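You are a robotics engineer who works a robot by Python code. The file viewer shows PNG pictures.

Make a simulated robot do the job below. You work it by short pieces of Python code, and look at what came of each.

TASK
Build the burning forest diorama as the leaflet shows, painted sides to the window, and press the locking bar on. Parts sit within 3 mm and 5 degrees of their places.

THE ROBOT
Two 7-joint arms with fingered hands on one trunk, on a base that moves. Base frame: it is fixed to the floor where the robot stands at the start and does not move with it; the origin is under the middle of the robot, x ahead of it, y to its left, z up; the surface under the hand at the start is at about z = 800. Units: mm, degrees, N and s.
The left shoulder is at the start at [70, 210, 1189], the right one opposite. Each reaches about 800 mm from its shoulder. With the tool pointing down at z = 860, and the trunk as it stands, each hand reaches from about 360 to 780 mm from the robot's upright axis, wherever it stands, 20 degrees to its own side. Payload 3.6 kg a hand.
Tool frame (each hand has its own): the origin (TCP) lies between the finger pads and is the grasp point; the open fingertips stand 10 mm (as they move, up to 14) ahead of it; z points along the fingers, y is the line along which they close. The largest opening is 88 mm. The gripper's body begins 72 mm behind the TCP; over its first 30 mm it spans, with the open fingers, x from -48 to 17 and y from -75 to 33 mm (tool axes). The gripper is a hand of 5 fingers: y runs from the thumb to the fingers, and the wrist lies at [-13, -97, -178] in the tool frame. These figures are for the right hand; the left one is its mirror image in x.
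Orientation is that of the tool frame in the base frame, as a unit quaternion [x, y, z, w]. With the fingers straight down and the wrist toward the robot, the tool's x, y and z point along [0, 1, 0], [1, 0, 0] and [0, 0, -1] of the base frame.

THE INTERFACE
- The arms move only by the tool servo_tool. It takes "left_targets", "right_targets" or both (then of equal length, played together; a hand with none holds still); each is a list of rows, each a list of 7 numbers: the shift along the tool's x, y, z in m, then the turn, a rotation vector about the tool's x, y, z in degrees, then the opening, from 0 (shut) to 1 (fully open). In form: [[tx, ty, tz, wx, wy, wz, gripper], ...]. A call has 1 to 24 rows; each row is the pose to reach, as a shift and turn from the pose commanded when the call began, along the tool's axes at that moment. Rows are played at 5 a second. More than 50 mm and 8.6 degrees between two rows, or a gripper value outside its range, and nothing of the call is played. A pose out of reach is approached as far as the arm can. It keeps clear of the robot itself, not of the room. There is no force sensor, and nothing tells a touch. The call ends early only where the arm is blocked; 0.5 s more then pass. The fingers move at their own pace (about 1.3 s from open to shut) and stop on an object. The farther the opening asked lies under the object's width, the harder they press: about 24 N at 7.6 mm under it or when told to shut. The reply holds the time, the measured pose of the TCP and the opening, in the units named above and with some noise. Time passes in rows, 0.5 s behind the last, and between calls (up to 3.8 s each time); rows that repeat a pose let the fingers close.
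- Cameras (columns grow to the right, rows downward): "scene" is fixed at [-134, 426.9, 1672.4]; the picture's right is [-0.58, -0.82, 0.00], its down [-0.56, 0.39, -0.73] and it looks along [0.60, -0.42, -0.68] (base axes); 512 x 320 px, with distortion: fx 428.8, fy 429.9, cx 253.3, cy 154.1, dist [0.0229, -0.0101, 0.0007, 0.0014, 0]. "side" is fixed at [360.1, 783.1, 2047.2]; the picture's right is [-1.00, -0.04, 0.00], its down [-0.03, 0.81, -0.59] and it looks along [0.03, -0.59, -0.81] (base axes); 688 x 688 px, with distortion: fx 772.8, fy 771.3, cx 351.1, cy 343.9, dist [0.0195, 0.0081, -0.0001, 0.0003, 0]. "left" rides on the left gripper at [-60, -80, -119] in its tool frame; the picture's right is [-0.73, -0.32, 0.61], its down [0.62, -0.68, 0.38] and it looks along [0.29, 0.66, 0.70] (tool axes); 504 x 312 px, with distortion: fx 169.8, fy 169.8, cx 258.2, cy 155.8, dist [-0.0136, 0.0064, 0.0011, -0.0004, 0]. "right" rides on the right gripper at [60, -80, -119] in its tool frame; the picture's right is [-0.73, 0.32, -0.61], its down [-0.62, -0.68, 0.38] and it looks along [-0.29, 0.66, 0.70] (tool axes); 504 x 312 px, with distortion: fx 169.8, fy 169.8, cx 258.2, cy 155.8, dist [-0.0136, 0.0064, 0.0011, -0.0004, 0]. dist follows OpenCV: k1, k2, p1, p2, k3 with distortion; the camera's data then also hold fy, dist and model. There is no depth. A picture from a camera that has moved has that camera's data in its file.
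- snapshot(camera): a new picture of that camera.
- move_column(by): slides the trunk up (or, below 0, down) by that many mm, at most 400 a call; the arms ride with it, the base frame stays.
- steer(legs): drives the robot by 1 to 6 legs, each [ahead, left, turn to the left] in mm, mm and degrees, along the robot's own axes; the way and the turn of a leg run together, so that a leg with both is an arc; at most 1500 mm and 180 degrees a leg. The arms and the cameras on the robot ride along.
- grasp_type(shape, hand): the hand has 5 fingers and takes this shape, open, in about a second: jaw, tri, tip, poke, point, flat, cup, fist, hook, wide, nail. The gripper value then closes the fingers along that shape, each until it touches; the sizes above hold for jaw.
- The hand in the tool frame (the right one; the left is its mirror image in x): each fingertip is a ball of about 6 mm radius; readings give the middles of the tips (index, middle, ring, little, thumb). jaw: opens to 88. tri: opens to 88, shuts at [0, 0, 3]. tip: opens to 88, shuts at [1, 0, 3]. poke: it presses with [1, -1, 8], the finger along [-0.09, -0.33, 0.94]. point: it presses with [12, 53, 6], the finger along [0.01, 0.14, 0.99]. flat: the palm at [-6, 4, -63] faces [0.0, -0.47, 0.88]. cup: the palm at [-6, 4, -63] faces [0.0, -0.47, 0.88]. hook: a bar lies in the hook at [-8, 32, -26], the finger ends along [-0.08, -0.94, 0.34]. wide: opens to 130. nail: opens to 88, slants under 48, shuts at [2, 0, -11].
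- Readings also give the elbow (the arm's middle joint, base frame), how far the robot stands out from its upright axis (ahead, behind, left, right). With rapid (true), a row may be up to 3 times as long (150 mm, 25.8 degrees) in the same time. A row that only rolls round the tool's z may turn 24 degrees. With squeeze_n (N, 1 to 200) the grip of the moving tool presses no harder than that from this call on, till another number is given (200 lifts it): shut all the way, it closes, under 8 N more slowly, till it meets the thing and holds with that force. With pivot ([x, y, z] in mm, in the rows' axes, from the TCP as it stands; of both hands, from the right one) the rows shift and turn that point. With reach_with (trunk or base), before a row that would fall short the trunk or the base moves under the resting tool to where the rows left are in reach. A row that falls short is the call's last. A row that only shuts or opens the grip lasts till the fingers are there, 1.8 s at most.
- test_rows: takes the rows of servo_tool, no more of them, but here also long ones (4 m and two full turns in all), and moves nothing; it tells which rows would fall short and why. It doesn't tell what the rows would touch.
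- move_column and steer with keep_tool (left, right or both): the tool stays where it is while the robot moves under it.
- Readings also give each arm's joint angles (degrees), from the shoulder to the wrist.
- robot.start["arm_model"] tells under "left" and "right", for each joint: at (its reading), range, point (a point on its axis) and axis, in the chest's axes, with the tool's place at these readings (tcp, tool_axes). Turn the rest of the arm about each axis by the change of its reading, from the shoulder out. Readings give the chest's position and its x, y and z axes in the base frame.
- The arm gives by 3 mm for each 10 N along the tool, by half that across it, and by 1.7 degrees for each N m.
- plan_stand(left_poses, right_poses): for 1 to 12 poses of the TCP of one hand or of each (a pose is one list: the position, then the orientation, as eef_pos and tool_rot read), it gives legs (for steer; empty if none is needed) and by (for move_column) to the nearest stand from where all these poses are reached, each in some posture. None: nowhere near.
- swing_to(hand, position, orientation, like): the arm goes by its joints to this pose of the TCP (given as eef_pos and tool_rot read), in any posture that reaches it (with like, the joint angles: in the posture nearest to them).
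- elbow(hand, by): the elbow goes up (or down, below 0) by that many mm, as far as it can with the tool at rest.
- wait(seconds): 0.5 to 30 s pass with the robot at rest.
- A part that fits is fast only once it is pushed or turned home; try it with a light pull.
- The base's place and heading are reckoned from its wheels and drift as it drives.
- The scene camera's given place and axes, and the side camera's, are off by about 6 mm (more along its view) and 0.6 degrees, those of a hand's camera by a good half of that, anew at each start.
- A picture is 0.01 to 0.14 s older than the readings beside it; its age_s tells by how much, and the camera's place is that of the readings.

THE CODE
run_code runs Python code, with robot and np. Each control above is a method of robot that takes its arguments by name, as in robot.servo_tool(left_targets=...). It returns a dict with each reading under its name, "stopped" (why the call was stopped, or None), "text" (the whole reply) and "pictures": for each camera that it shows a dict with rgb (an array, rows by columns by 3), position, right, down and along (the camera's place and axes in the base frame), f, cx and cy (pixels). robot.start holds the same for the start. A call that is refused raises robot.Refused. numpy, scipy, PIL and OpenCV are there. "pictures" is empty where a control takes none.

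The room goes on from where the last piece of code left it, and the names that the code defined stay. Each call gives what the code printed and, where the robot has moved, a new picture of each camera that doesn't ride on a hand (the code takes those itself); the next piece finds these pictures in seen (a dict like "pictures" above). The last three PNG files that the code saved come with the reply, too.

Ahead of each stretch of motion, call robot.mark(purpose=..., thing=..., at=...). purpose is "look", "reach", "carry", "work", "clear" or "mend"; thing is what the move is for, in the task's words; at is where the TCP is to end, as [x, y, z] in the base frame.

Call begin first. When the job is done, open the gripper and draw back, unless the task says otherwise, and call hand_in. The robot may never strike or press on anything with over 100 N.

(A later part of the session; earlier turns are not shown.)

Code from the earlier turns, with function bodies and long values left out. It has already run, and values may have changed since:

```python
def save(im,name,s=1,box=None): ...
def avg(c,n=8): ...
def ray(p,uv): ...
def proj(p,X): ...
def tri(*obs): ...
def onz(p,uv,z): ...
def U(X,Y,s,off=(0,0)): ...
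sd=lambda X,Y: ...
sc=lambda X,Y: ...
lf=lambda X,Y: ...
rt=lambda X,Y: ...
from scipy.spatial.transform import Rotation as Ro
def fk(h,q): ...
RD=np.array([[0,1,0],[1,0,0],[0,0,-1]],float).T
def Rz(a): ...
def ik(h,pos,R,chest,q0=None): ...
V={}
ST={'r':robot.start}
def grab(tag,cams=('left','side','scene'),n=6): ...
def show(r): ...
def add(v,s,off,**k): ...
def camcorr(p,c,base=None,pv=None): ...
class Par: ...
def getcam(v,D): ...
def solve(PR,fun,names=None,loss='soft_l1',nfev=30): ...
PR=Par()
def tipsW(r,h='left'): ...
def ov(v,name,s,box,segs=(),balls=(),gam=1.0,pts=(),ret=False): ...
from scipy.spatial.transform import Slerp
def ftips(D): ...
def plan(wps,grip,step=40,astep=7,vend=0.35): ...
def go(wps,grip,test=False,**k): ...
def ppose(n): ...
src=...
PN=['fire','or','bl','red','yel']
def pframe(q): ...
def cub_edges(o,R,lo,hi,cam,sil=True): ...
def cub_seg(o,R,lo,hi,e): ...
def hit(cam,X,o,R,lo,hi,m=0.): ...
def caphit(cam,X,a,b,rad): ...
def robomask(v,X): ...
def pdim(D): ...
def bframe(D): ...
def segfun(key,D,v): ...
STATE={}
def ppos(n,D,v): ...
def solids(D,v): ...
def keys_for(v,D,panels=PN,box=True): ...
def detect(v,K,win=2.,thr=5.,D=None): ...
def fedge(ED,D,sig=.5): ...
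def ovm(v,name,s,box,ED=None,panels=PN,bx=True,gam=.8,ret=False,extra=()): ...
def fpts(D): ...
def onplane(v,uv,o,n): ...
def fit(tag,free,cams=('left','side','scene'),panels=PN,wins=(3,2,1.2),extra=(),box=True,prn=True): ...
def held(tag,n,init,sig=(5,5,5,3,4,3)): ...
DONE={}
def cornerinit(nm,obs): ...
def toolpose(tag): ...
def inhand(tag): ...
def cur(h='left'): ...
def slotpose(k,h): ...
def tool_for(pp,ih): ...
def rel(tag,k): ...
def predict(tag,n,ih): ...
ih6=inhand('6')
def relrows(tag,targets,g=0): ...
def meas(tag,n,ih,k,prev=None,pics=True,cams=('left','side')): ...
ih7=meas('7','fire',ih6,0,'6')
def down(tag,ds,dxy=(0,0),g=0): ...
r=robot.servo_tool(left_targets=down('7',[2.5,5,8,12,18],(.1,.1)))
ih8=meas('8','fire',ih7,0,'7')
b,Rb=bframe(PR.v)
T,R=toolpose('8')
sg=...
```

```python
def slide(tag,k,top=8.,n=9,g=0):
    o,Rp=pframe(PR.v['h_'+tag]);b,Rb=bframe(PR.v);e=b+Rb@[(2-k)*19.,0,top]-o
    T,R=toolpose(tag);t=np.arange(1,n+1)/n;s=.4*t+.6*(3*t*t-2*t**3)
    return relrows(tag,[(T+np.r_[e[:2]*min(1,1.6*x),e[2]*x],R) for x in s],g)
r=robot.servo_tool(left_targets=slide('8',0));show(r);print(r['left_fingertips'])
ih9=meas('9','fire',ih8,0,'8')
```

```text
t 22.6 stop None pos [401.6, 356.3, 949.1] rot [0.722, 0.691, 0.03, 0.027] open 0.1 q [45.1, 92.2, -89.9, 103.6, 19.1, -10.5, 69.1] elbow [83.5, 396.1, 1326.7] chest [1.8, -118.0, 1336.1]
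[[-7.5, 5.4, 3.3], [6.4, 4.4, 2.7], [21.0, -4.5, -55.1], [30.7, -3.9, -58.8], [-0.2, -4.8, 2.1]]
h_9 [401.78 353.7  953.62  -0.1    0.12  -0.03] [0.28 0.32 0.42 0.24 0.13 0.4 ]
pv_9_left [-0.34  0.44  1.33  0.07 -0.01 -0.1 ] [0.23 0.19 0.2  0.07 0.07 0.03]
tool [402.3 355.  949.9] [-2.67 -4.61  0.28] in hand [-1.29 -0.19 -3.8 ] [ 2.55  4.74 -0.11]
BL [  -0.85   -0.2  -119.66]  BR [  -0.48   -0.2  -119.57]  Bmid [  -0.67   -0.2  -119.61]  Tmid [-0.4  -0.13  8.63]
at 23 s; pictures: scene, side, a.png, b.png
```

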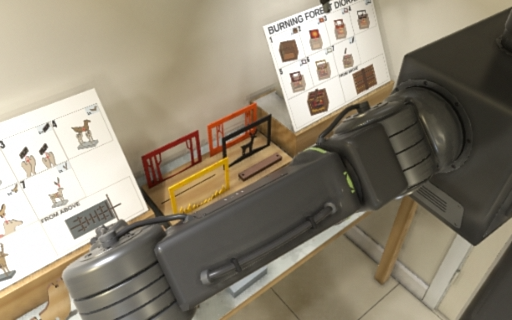

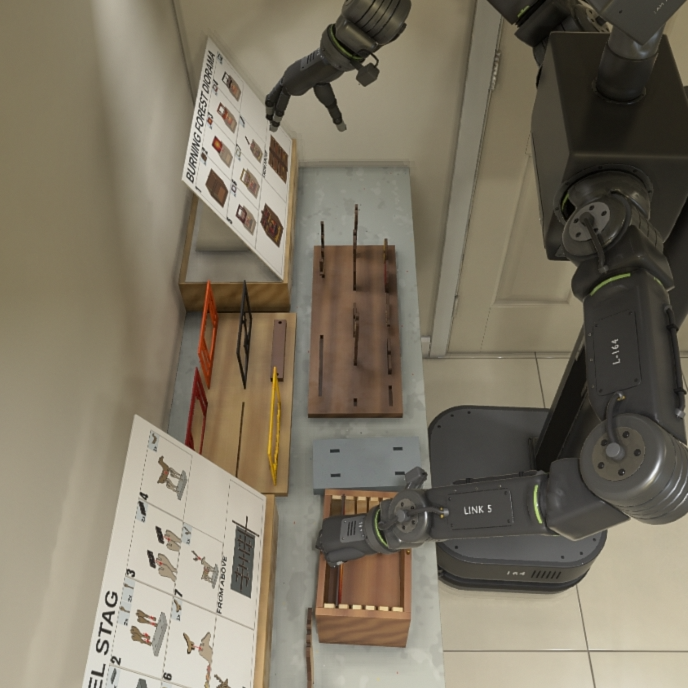

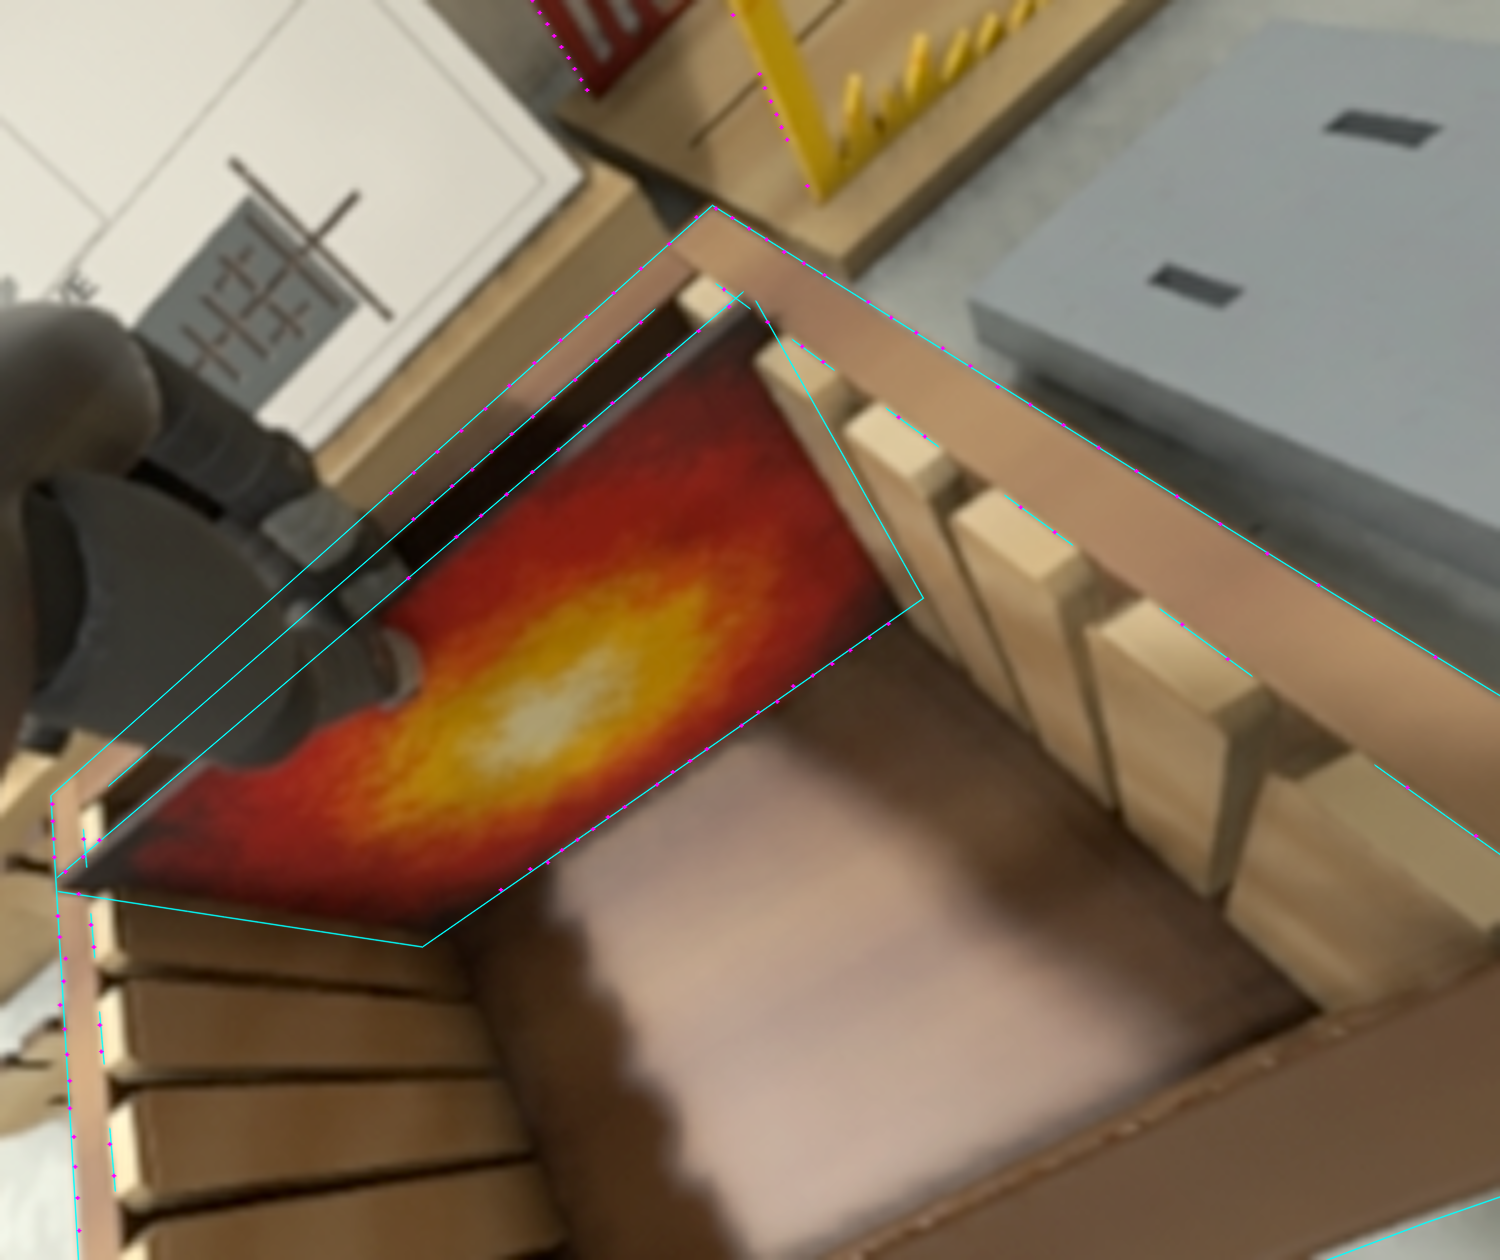

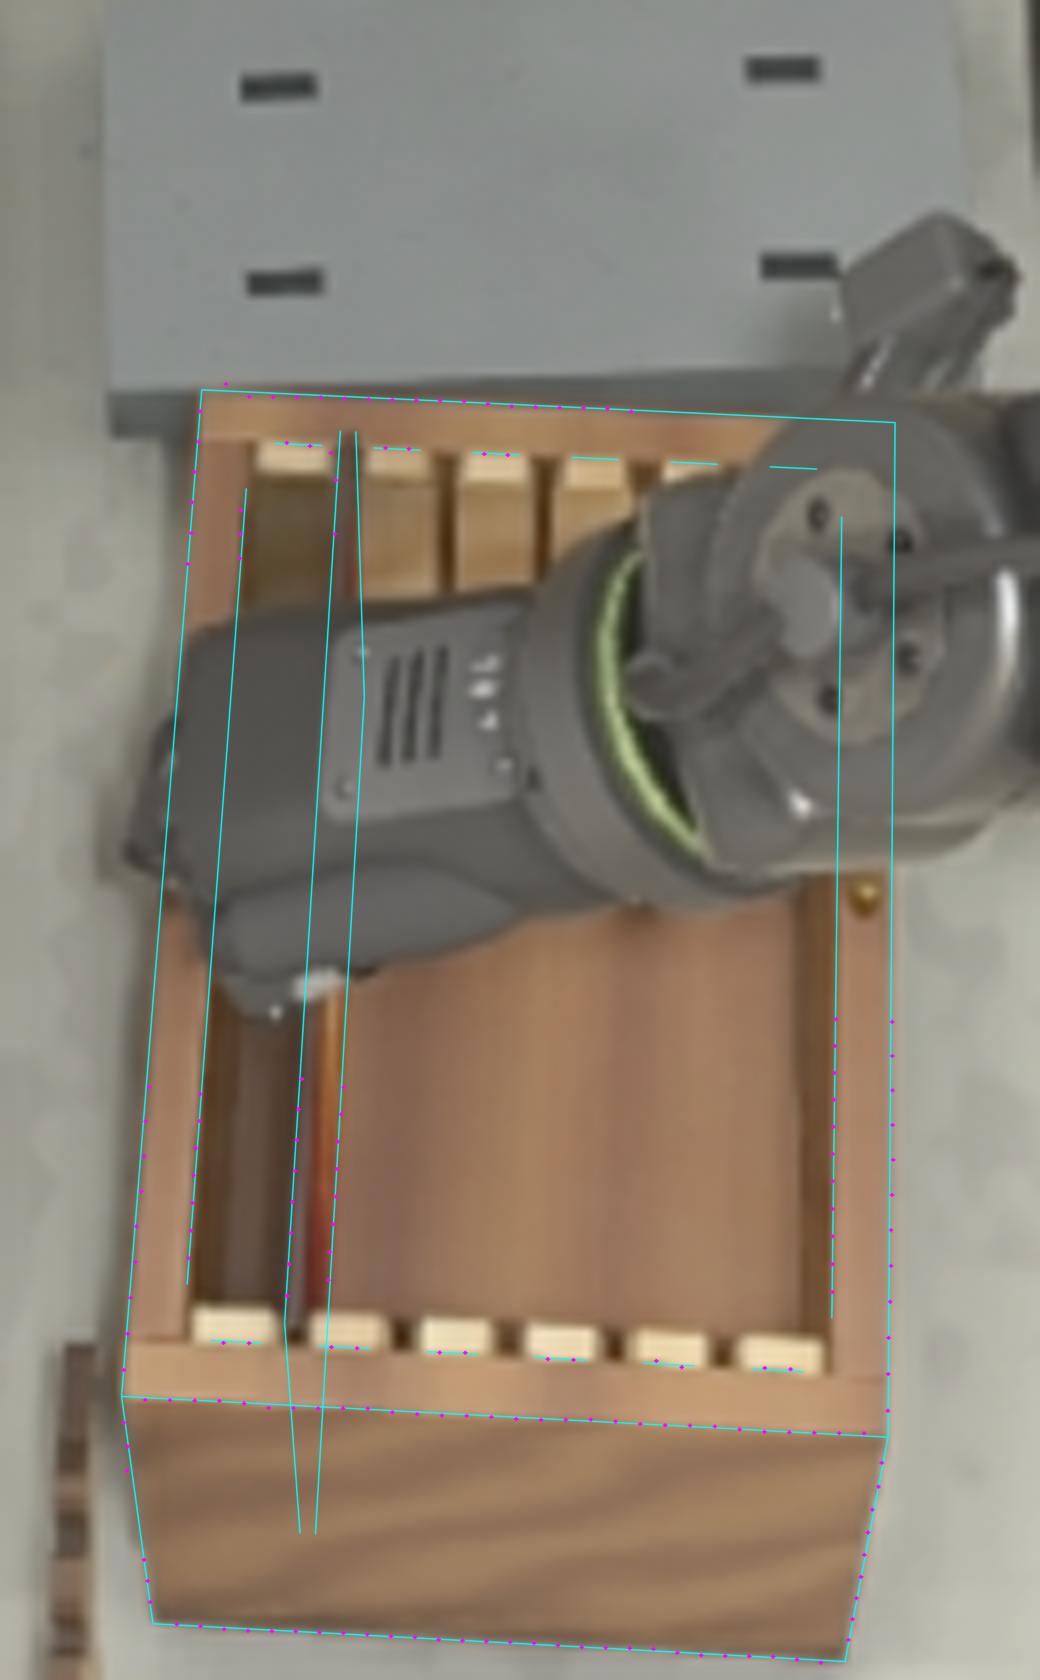

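```python
cs=getcam('2_side',PR.v);cc=getcam('2_scene',PR.v)
print(tri((cs,U(59,748,5,(170,30))),(cc,U(47,260,10,(258,0)))))
print(tri((cs,U(566,1255,5,(170,30))),(cc,U(372,1325,10,(258,0))),(getcam('2_right',PR.v),U(580,647,3))))
print('cam housing',tri((getcam('9_side',PR.v),U(940,213,8,(300,440))),(getcam('9_side',PR.v),U(940,213,8,(300,440)))) if 0 else '')
c9=getcam('9_left',PR.v)['position']
print(c9,[ (onz(getcam('9_side',PR.v),U(*xy,8,(300,440)),c9[2]+dz)-c9).round(0) for xy,dz in(((940,213),20),((840,280),0),((1018,275),15))])
vs=['1_left','2_left','3_left','4_left','5_left','2_right','0_right','0_scene','2_side','6_side']
for w in(1.5,1.):
    ED=[e for v in vs for e in detect(v,keys_for(v,PR.v,PN[1:],False),w)]
    solve(PR,lambda D:fedge(ED,D,.3),names=['p_'+n for n in PN[1:]],loss='cauchy',nfev=6)
for n in PN[1:]: print(n,PR.v['p_'+n].round(2))
```

```text
(array([ 696.2, -195.5, 1156.3]), [0.3, 0.3])
(array([ 544.6, -202.8,  895.8]), [1.8, 1.2, 2.3])
cam housing 
[ 309.78602127  298.32539448 1062.61033195] [array([-13., -15.,  20.]), array([  3., -11.,   0.]), array([-26.,  -6.,  15.])]
or [676.36 -81.03 933.04   2.97  -0.14   0.01]
bl [608.52 -84.34 933.3    3.15  -0.22   0.03]
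red [666.01 118.43 933.35   3.02  -0.16   0.04]
yel [530.55 111.9  935.     2.87   0.19  -0.08]
at 23 s; pictures: none, as the robot has not moved
```

```python
robot.mark(purpose='clear',thing='fire backdrop panel',at=[402,355,990])
r=robot.servo_tool(left_targets=[[0,0,0,0,0,0,.07]]);show(r);print(r['left_fingertips'])
grab('10',('left',))
DONE['fire']='d_fire';o,Rs=slotpose(0,-129.7);PR.add('d_fire',np.r_[o,PR.v['box'][3],0,0],[1,1,3,.5,.5,.5])
STATE['10']=dict(DONE)
ED=fit('10',['d_fire'],cams=('left',),wins=(3,1.5,1))
ovm('10_left','a.png',5,(190,60,490,312),ED,panels=['fire'])
```

```text
t 24.0 stop None pos [400.1, 355.3, 949.4] rot [0.722, 0.691, 0.03, 0.027] open 6.4 q [45.1, 92.3, -89.9, 103.6, 19.0, -10.5, 69.2] elbow [83.5, 396.1, 1326.7] chest [1.3, -117.8, 1336.1]
[[-5.6, 8.0, 2.9], [6.7, 7.9, 1.7], [21.0, -4.5, -55.1], [30.7, -3.9, -58.8], [0.1, -8.7, 2.3]]
d_fire [402.32 353.83 944.43  -0.32  -0.02   0.01] [0.85 1.   1.09 0.28 0.23 0.39]
pv_10_left [ 0.39  0.1   0.83  0.08  0.09 -0.16] [0.22 0.16 0.18 0.06 0.06 0.03]
at 24 s; pictures: scene, side, a.png
```

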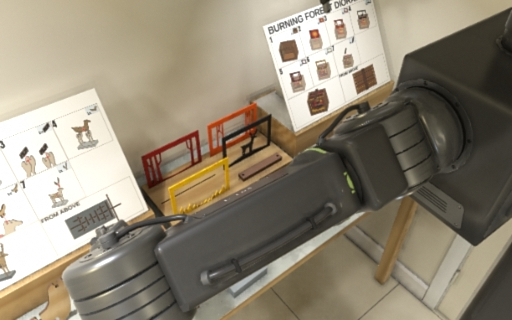

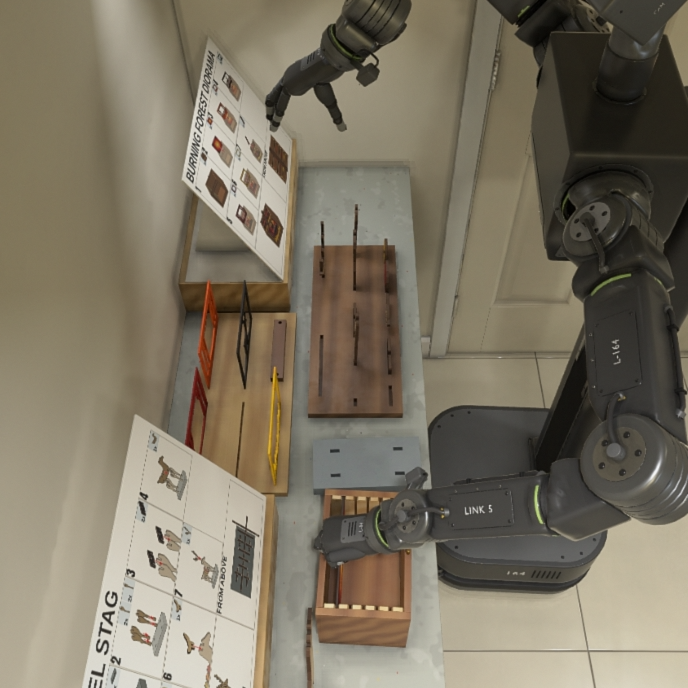

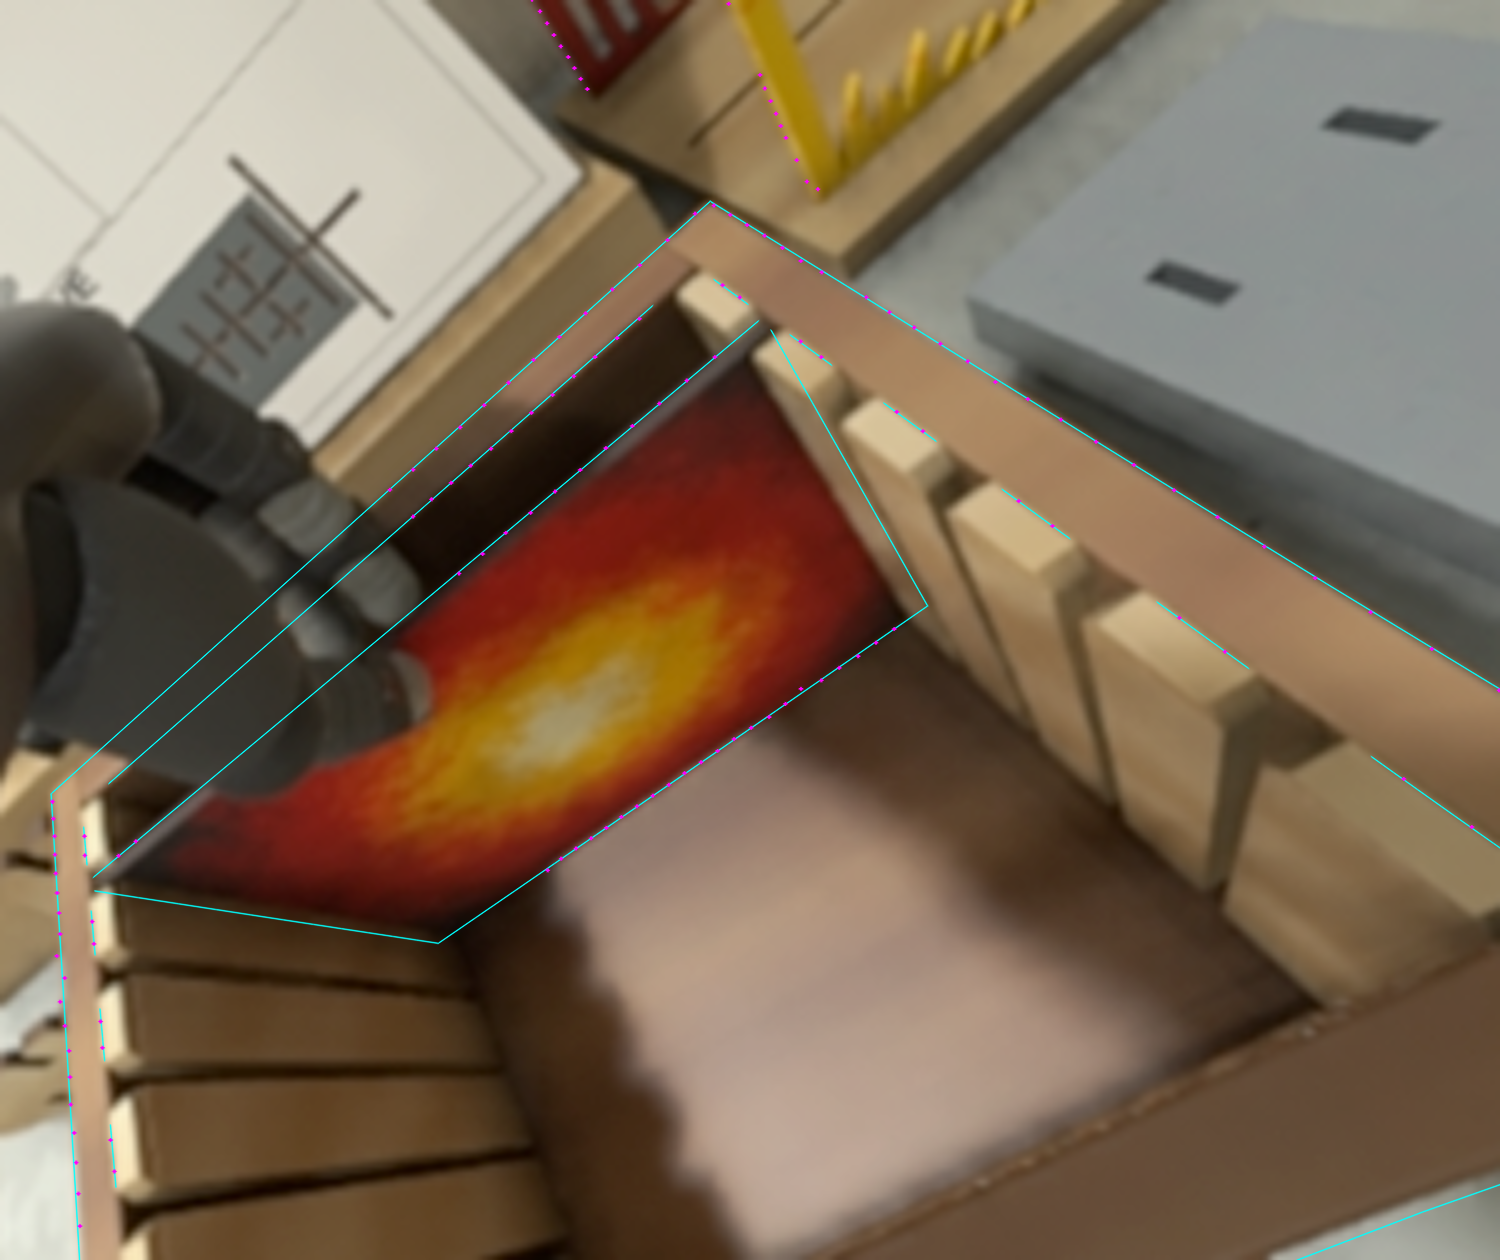

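```python
def gpose(n,dz=0):
    o,R=pframe(PR.v['p_'+n]);R=Rz(PR.v['p_'+n][3]);return np.array([o[0],o[1],933.6])+R@[-.6,0,-3.1+dz],R@RD
def toward(n,thing):
    T,R=cur();G,RGn=gpose(n,22)
    robot.mark(purpose='reach',thing=thing,at=list(gpose(n)[0]))
    mid=.5*(T+G);mid[2]=1020;mid[0]-=25
    wps=[(T+[0,0,14],R),(T+[6,-14,42],R),(mid,RGn),(G+[-8,10,32],RGn),(G,RGn)]
    rows=plan(wps,(.07,.3),step=42,vend=.15)
    for i in range(len(rows)): rows[i][6]=float(np.clip(.07+.05*(i-2),.07,.3))
    t=robot.test_rows(left_targets=rows)['text'];print(len(rows),t[:200])
    if t.startswith('every'):
        r=robot.servo_tool(left_targets=rows);show(r)
def look(tag,n):
    grab(tag);STATE[tag]=dict(DONE);PR.add('pv_'+tag+'_left',np.zeros(6),[1.5,1.5,1.5,.3,.3,.3])
    ED=fit(tag,[],wins=(2.5,1.5,1.));T,R=toolpose(tag);G,RGn=gpose(n)
    print('to grasp',(G-T).round(2),np.degrees(Ro.from_matrix(RGn@R.T).as_rotvec()).round(2))
    ovm(tag+'_left','a.png',4,(170,0,504,312),ED)
toward('or','orange tree panel')
look('11','or')
```

```text
18 every row is in reach
left fingertips at the last pose, as now bent (base frame): [[683.0, -88.0, 949.0], [682.0, -75.0, 950.0], [669.0, -62.0, 1007.0], [669.0, -52.0, 1011.0], [666.0, -83.0, 950.0]]
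Traceback (most recent call last):
  File "code25", line 19, in <module>
    toward('or','orange tree panel')
    ~~~~~~^^^^^^^^^^^^^^^^^^^^^^^^^^
  File "code25", line 13, in toward
    r=robot.servo_tool(left_targets=rows);show(r)
Refused: row 11 steps farther than a row can; nothing moved
at 24 s; pictures: scene, side
```

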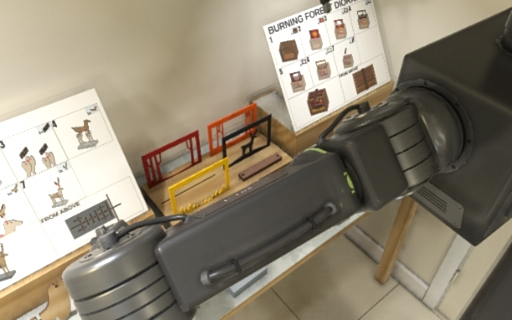

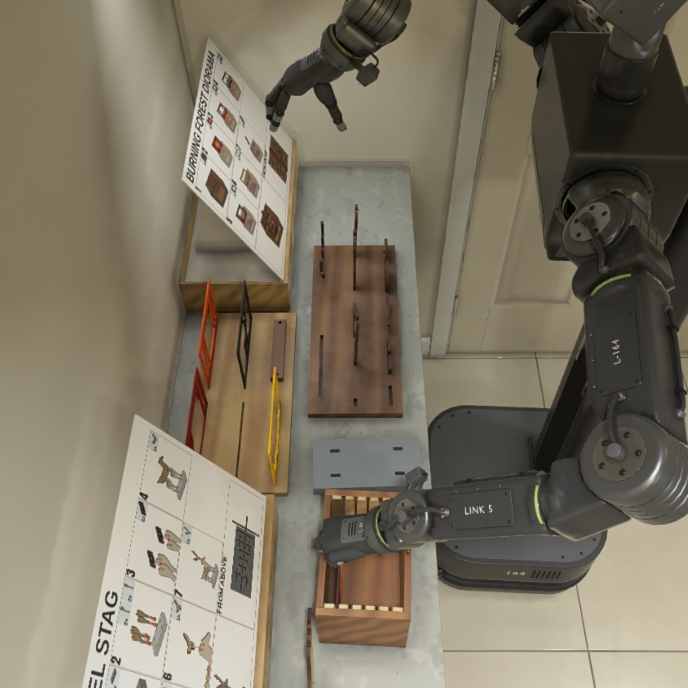

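```python
plan0=plan
def plan(wps,grip,step=40,astep=7,vend=.35):
    while True:
        rows=plan0(wps,grip,step,astep,vend);A=np.vstack([np.zeros(7),rows]);Rr=Ro.from_rotvec(np.radians(A[:,3:6]))
        if np.linalg.norm(np.diff(A[:,:3],axis=0),axis=1).max()<.048 and np.degrees((Rr[:-1].inv()*Rr[1:]).magnitude()).max()<8.2: return rows
        step*=.96;astep*=.96
toward('or','orange tree panel')
look('11','or')
```

```text
19 every row is in reach
left fingertips at the last pose, as now bent (base frame): [[683.0, -88.0, 949.0], [682.0, -75.0, 950.0], [669.0, -62.0, 1007.0], [669.0, -52.0, 1011.0], [666.0, -83.0, 950.0]]
t 29.0 stop None pos [674.8, -84.6, 951.4] rot [0.689, 0.725, 0.003, -0.001] open 26.4 q [62.8, 5.5, -78.6, 47.6, 32.1, -54.4, 58.5] elbow [347.9, 93.3, 1202.9] chest [4.8, -119.8, 1340.9]
pv_11_left [-1.68  1.43  2.48 -0.32 -0.26  0.28] [0.32 0.45 0.36 0.11 0.1  0.05]
to grasp [  1.34   2.29 -23.76] [ 0.12  0.48 -0.36]
at 29 s; pictures: scene, side, a.png
```

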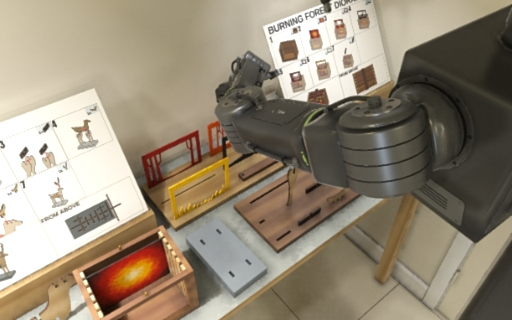

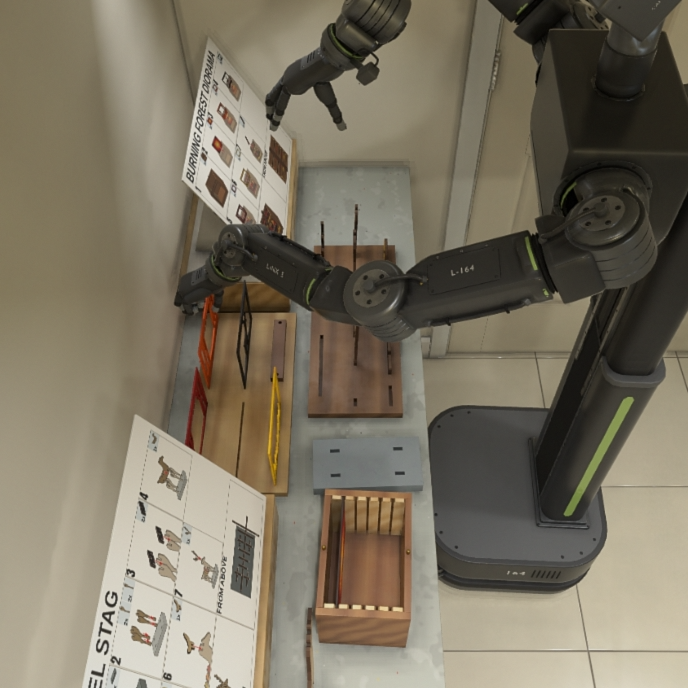

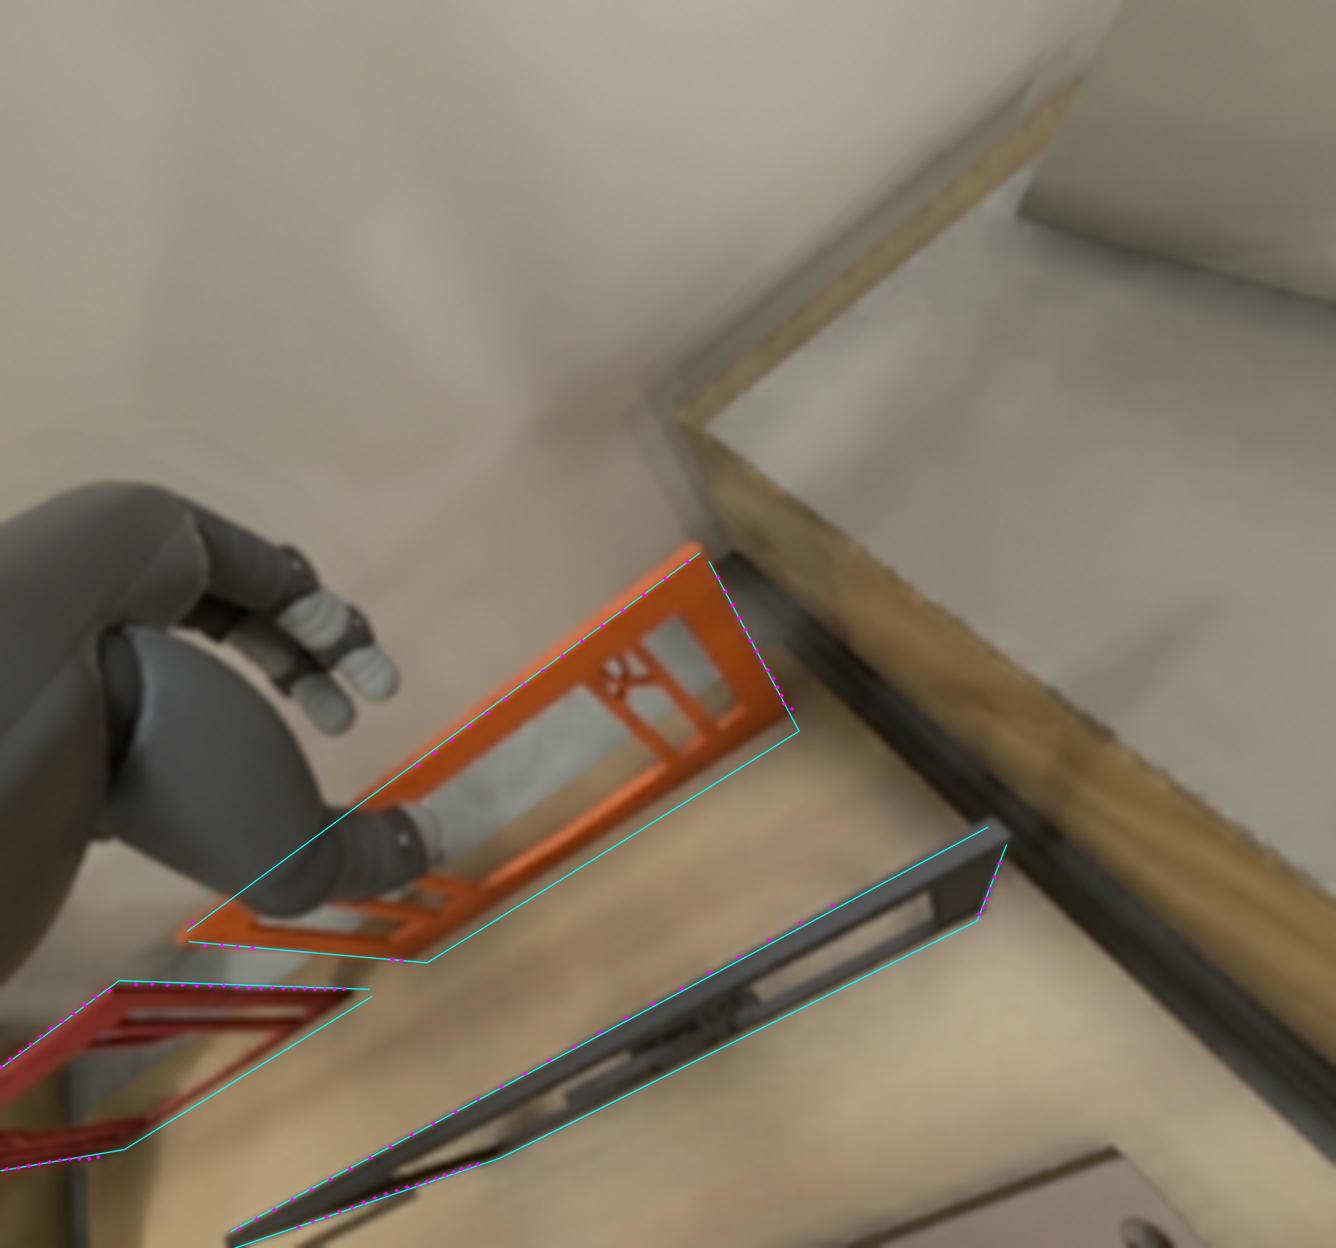

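```python
src2=src[src.index('def detect'):src.index('def fedge')].replace("        j=sc_.argmax(1)+1;",
"""        if k[0]=='p' and k[2][0]==1 and k[2][4]==1:
            o_,R_=ppos(k[1],D,v);out_=np.sign(((uv-proj(p,o_-30*R_[:,2]))*n).sum(1))
            gg=np.where(pk&(np.abs(sg[1:-1])<=win),g[:,1:-1],0)
            sc_=np.where((gg>.45*gg.max(1,keepdims=True))&(gg>thr),100+out_[:,None]*sg[1:-1],0)
        j=sc_.argmax(1)+1;""")
exec(src2)
PR.v['pv_11_left'][:]=0
ED=fit('11',[],wins=(2.5,1.5,1.));T,R=toolpose('11');G,RGn=gpose('or')
print('to grasp',(G-T).round(2),np.degrees(Ro.from_matrix(RGn@R.T).as_rotvec()).round(2))
ovm('11_left','a.png',4,(170,0,504,312),ED)
```

```text
pv_11_left [-0.75 -0.41 -1.86  0.4   0.11  0.12] [0.27 0.46 0.33 0.11 0.1  0.05]
to grasp [  1.01   2.88 -19.72] [-0.59  0.1  -0.19]
at 29 s; pictures: a.png
```

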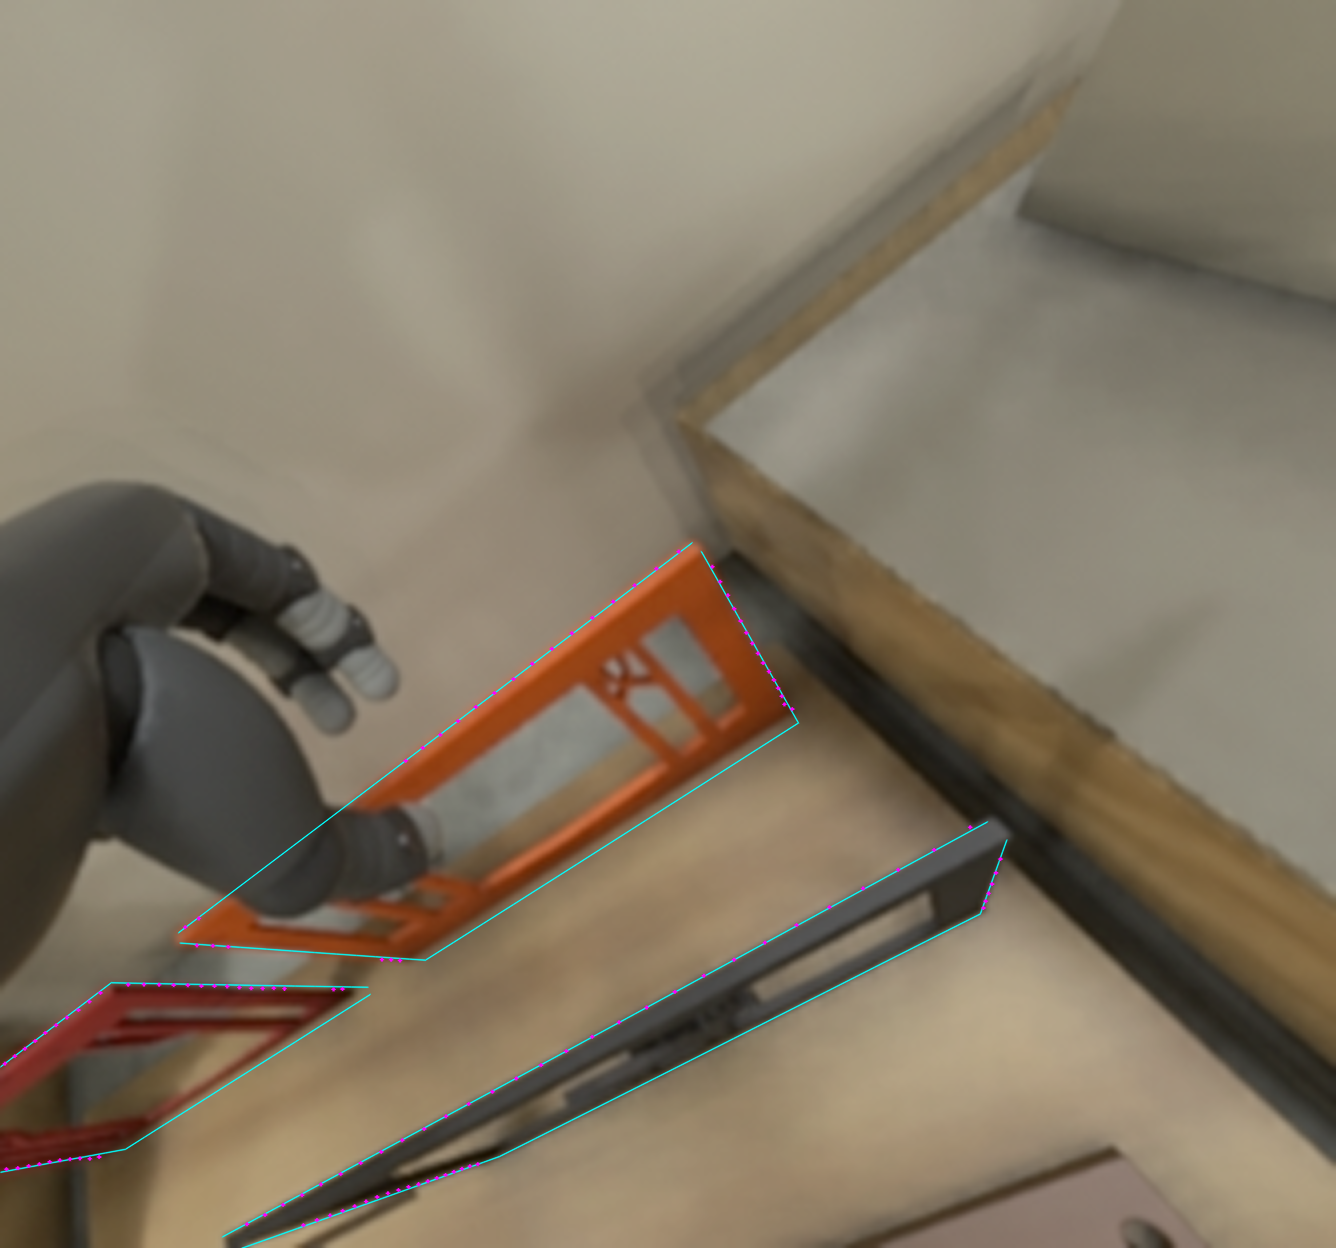

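```python
def pick(tag,n,thing,k,dz=0,newtag=None):
    T,R=toolpose(tag);G,RGn=gpose(n,dz);Rn=Slerp([0,1],Ro.from_matrix([R,RGn]))(.6).as_matrix()
    rows=relrows(tag,[(T+(G-T)*np.array([1,1,.45]),Rn),(T+(G-T)*np.array([1,1,.85]),Rn),(G,Rn)],.3)
    r=robot.servo_tool(left_targets=rows);show(r)
    r=robot.servo_tool(left_targets=[[0,0,0,0,0,0,0]]);show(r);print(r['left_fingertips'])
    grab(newtag);PR.add('pv_'+newtag+'_left',PR.v['pv_'+tag+'_left']*.5,[1.5,1.5,1.5,.3,.3,.3]);held(newtag,n,PR.v['p_'+n],(2,1,.5,1,2,.3))
    ED=fit(newtag,['h_'+newtag],wins=(2.5,1.5,1.));ih=inhand(newtag)
    ovm(newtag+'_left','c.png',4,(170,60,504,312),ED)
    return ih
def lift(n,thing,k,ih,tag,h=158):
    robot.mark(purpose='carry',thing=thing,at=list(slotpose(k,-123)[0]))
    T,R=cur();rows=[list(R.T@[0,0,d*h/157/1000])+[0,0,0,0] for d in(4,11,21,36,60,90,120,144,157)]
    r=robot.servo_tool(left_targets=rows);show(r);print(r['left_fingertips'])
    grab(tag);PR.add('pv_'+tag+'_left',np.zeros(6),[1.5,1.5,1.5,.3,.3,.3]);predict(tag,n,ih)
    ovm(tag+'_left','a.png',4,(170,0,504,312),panels=[n],bx=False);ovm(tag+'_side','b.png',6,(160,230,310,470),panels=[n],bx=False)
ih=pick('11','or','orange tree panel',1,-.5,'12')
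if -5.5<ih[0][2]<-1.5: lift('or','orange tree panel',1,ih,'13')
```

```text
t 30.1 stop None pos [675.7, -79.7, 931.6] rot [0.689, 0.725, -0.003, 0.002] open 26.4 q [61.3, 4.0, -78.3, 42.8, 31.9, -50.3, 57.3] elbow [343.6, 83.4, 1196.6] chest [4.8, -119.6, 1340.9]
t 31.8 stop None pos [676.1, -80.0, 931.2] rot [0.689, 0.725, -0.002, 0.001] open 0.0 q [61.3, 3.8, -78.3, 42.5, 31.9, -50.3, 57.2] elbow [343.6, 83.4, 1196.6] chest [5.0, -119.7, 1340.9]
[[-6.1, 3.6, 3.5], [7.0, 3.0, 3.3], [21.0, -5.6, -48.9], [29.8, -7.0, -52.8], [0.6, -7.3, 1.6]]
h_12 [672.46 -81.02 933.13   2.13  -1.4    0.35] [0.27 0.36 0.42 0.19 0.28 0.2 ]
pv_12_left [ 0.8  -0.47 -0.37  0.29 -0.08  0.27] [0.26 0.64 0.58 0.16 0.1  0.05]
tool [676.1 -80.2 930.4] [ 3.21 -0.09 -0.  ] in hand [-0.66 -3.72 -2.72] [-1.07 -1.31  0.36]
t 34.2 stop None pos [676.4, -81.2, 1088.5] rot [0.689, 0.725, -0.002, 0.001] open 0.0 q [74.1, 12.9, -75.4, 65.0, 40.9, -70.9, 57.1] elbow [366.3, 132.0, 1262.3] chest [4.5, -119.1, 1339.4]
[[-7.5, 3.3, 3.9], [7.0, 3.0, 3.3], [21.1, -5.0, -55.5], [30.6, -4.1, -58.7], [0.0, -6.2, 2.4]]
at 34 s; pictures: scene, side, c.png, a.png, b.png
```

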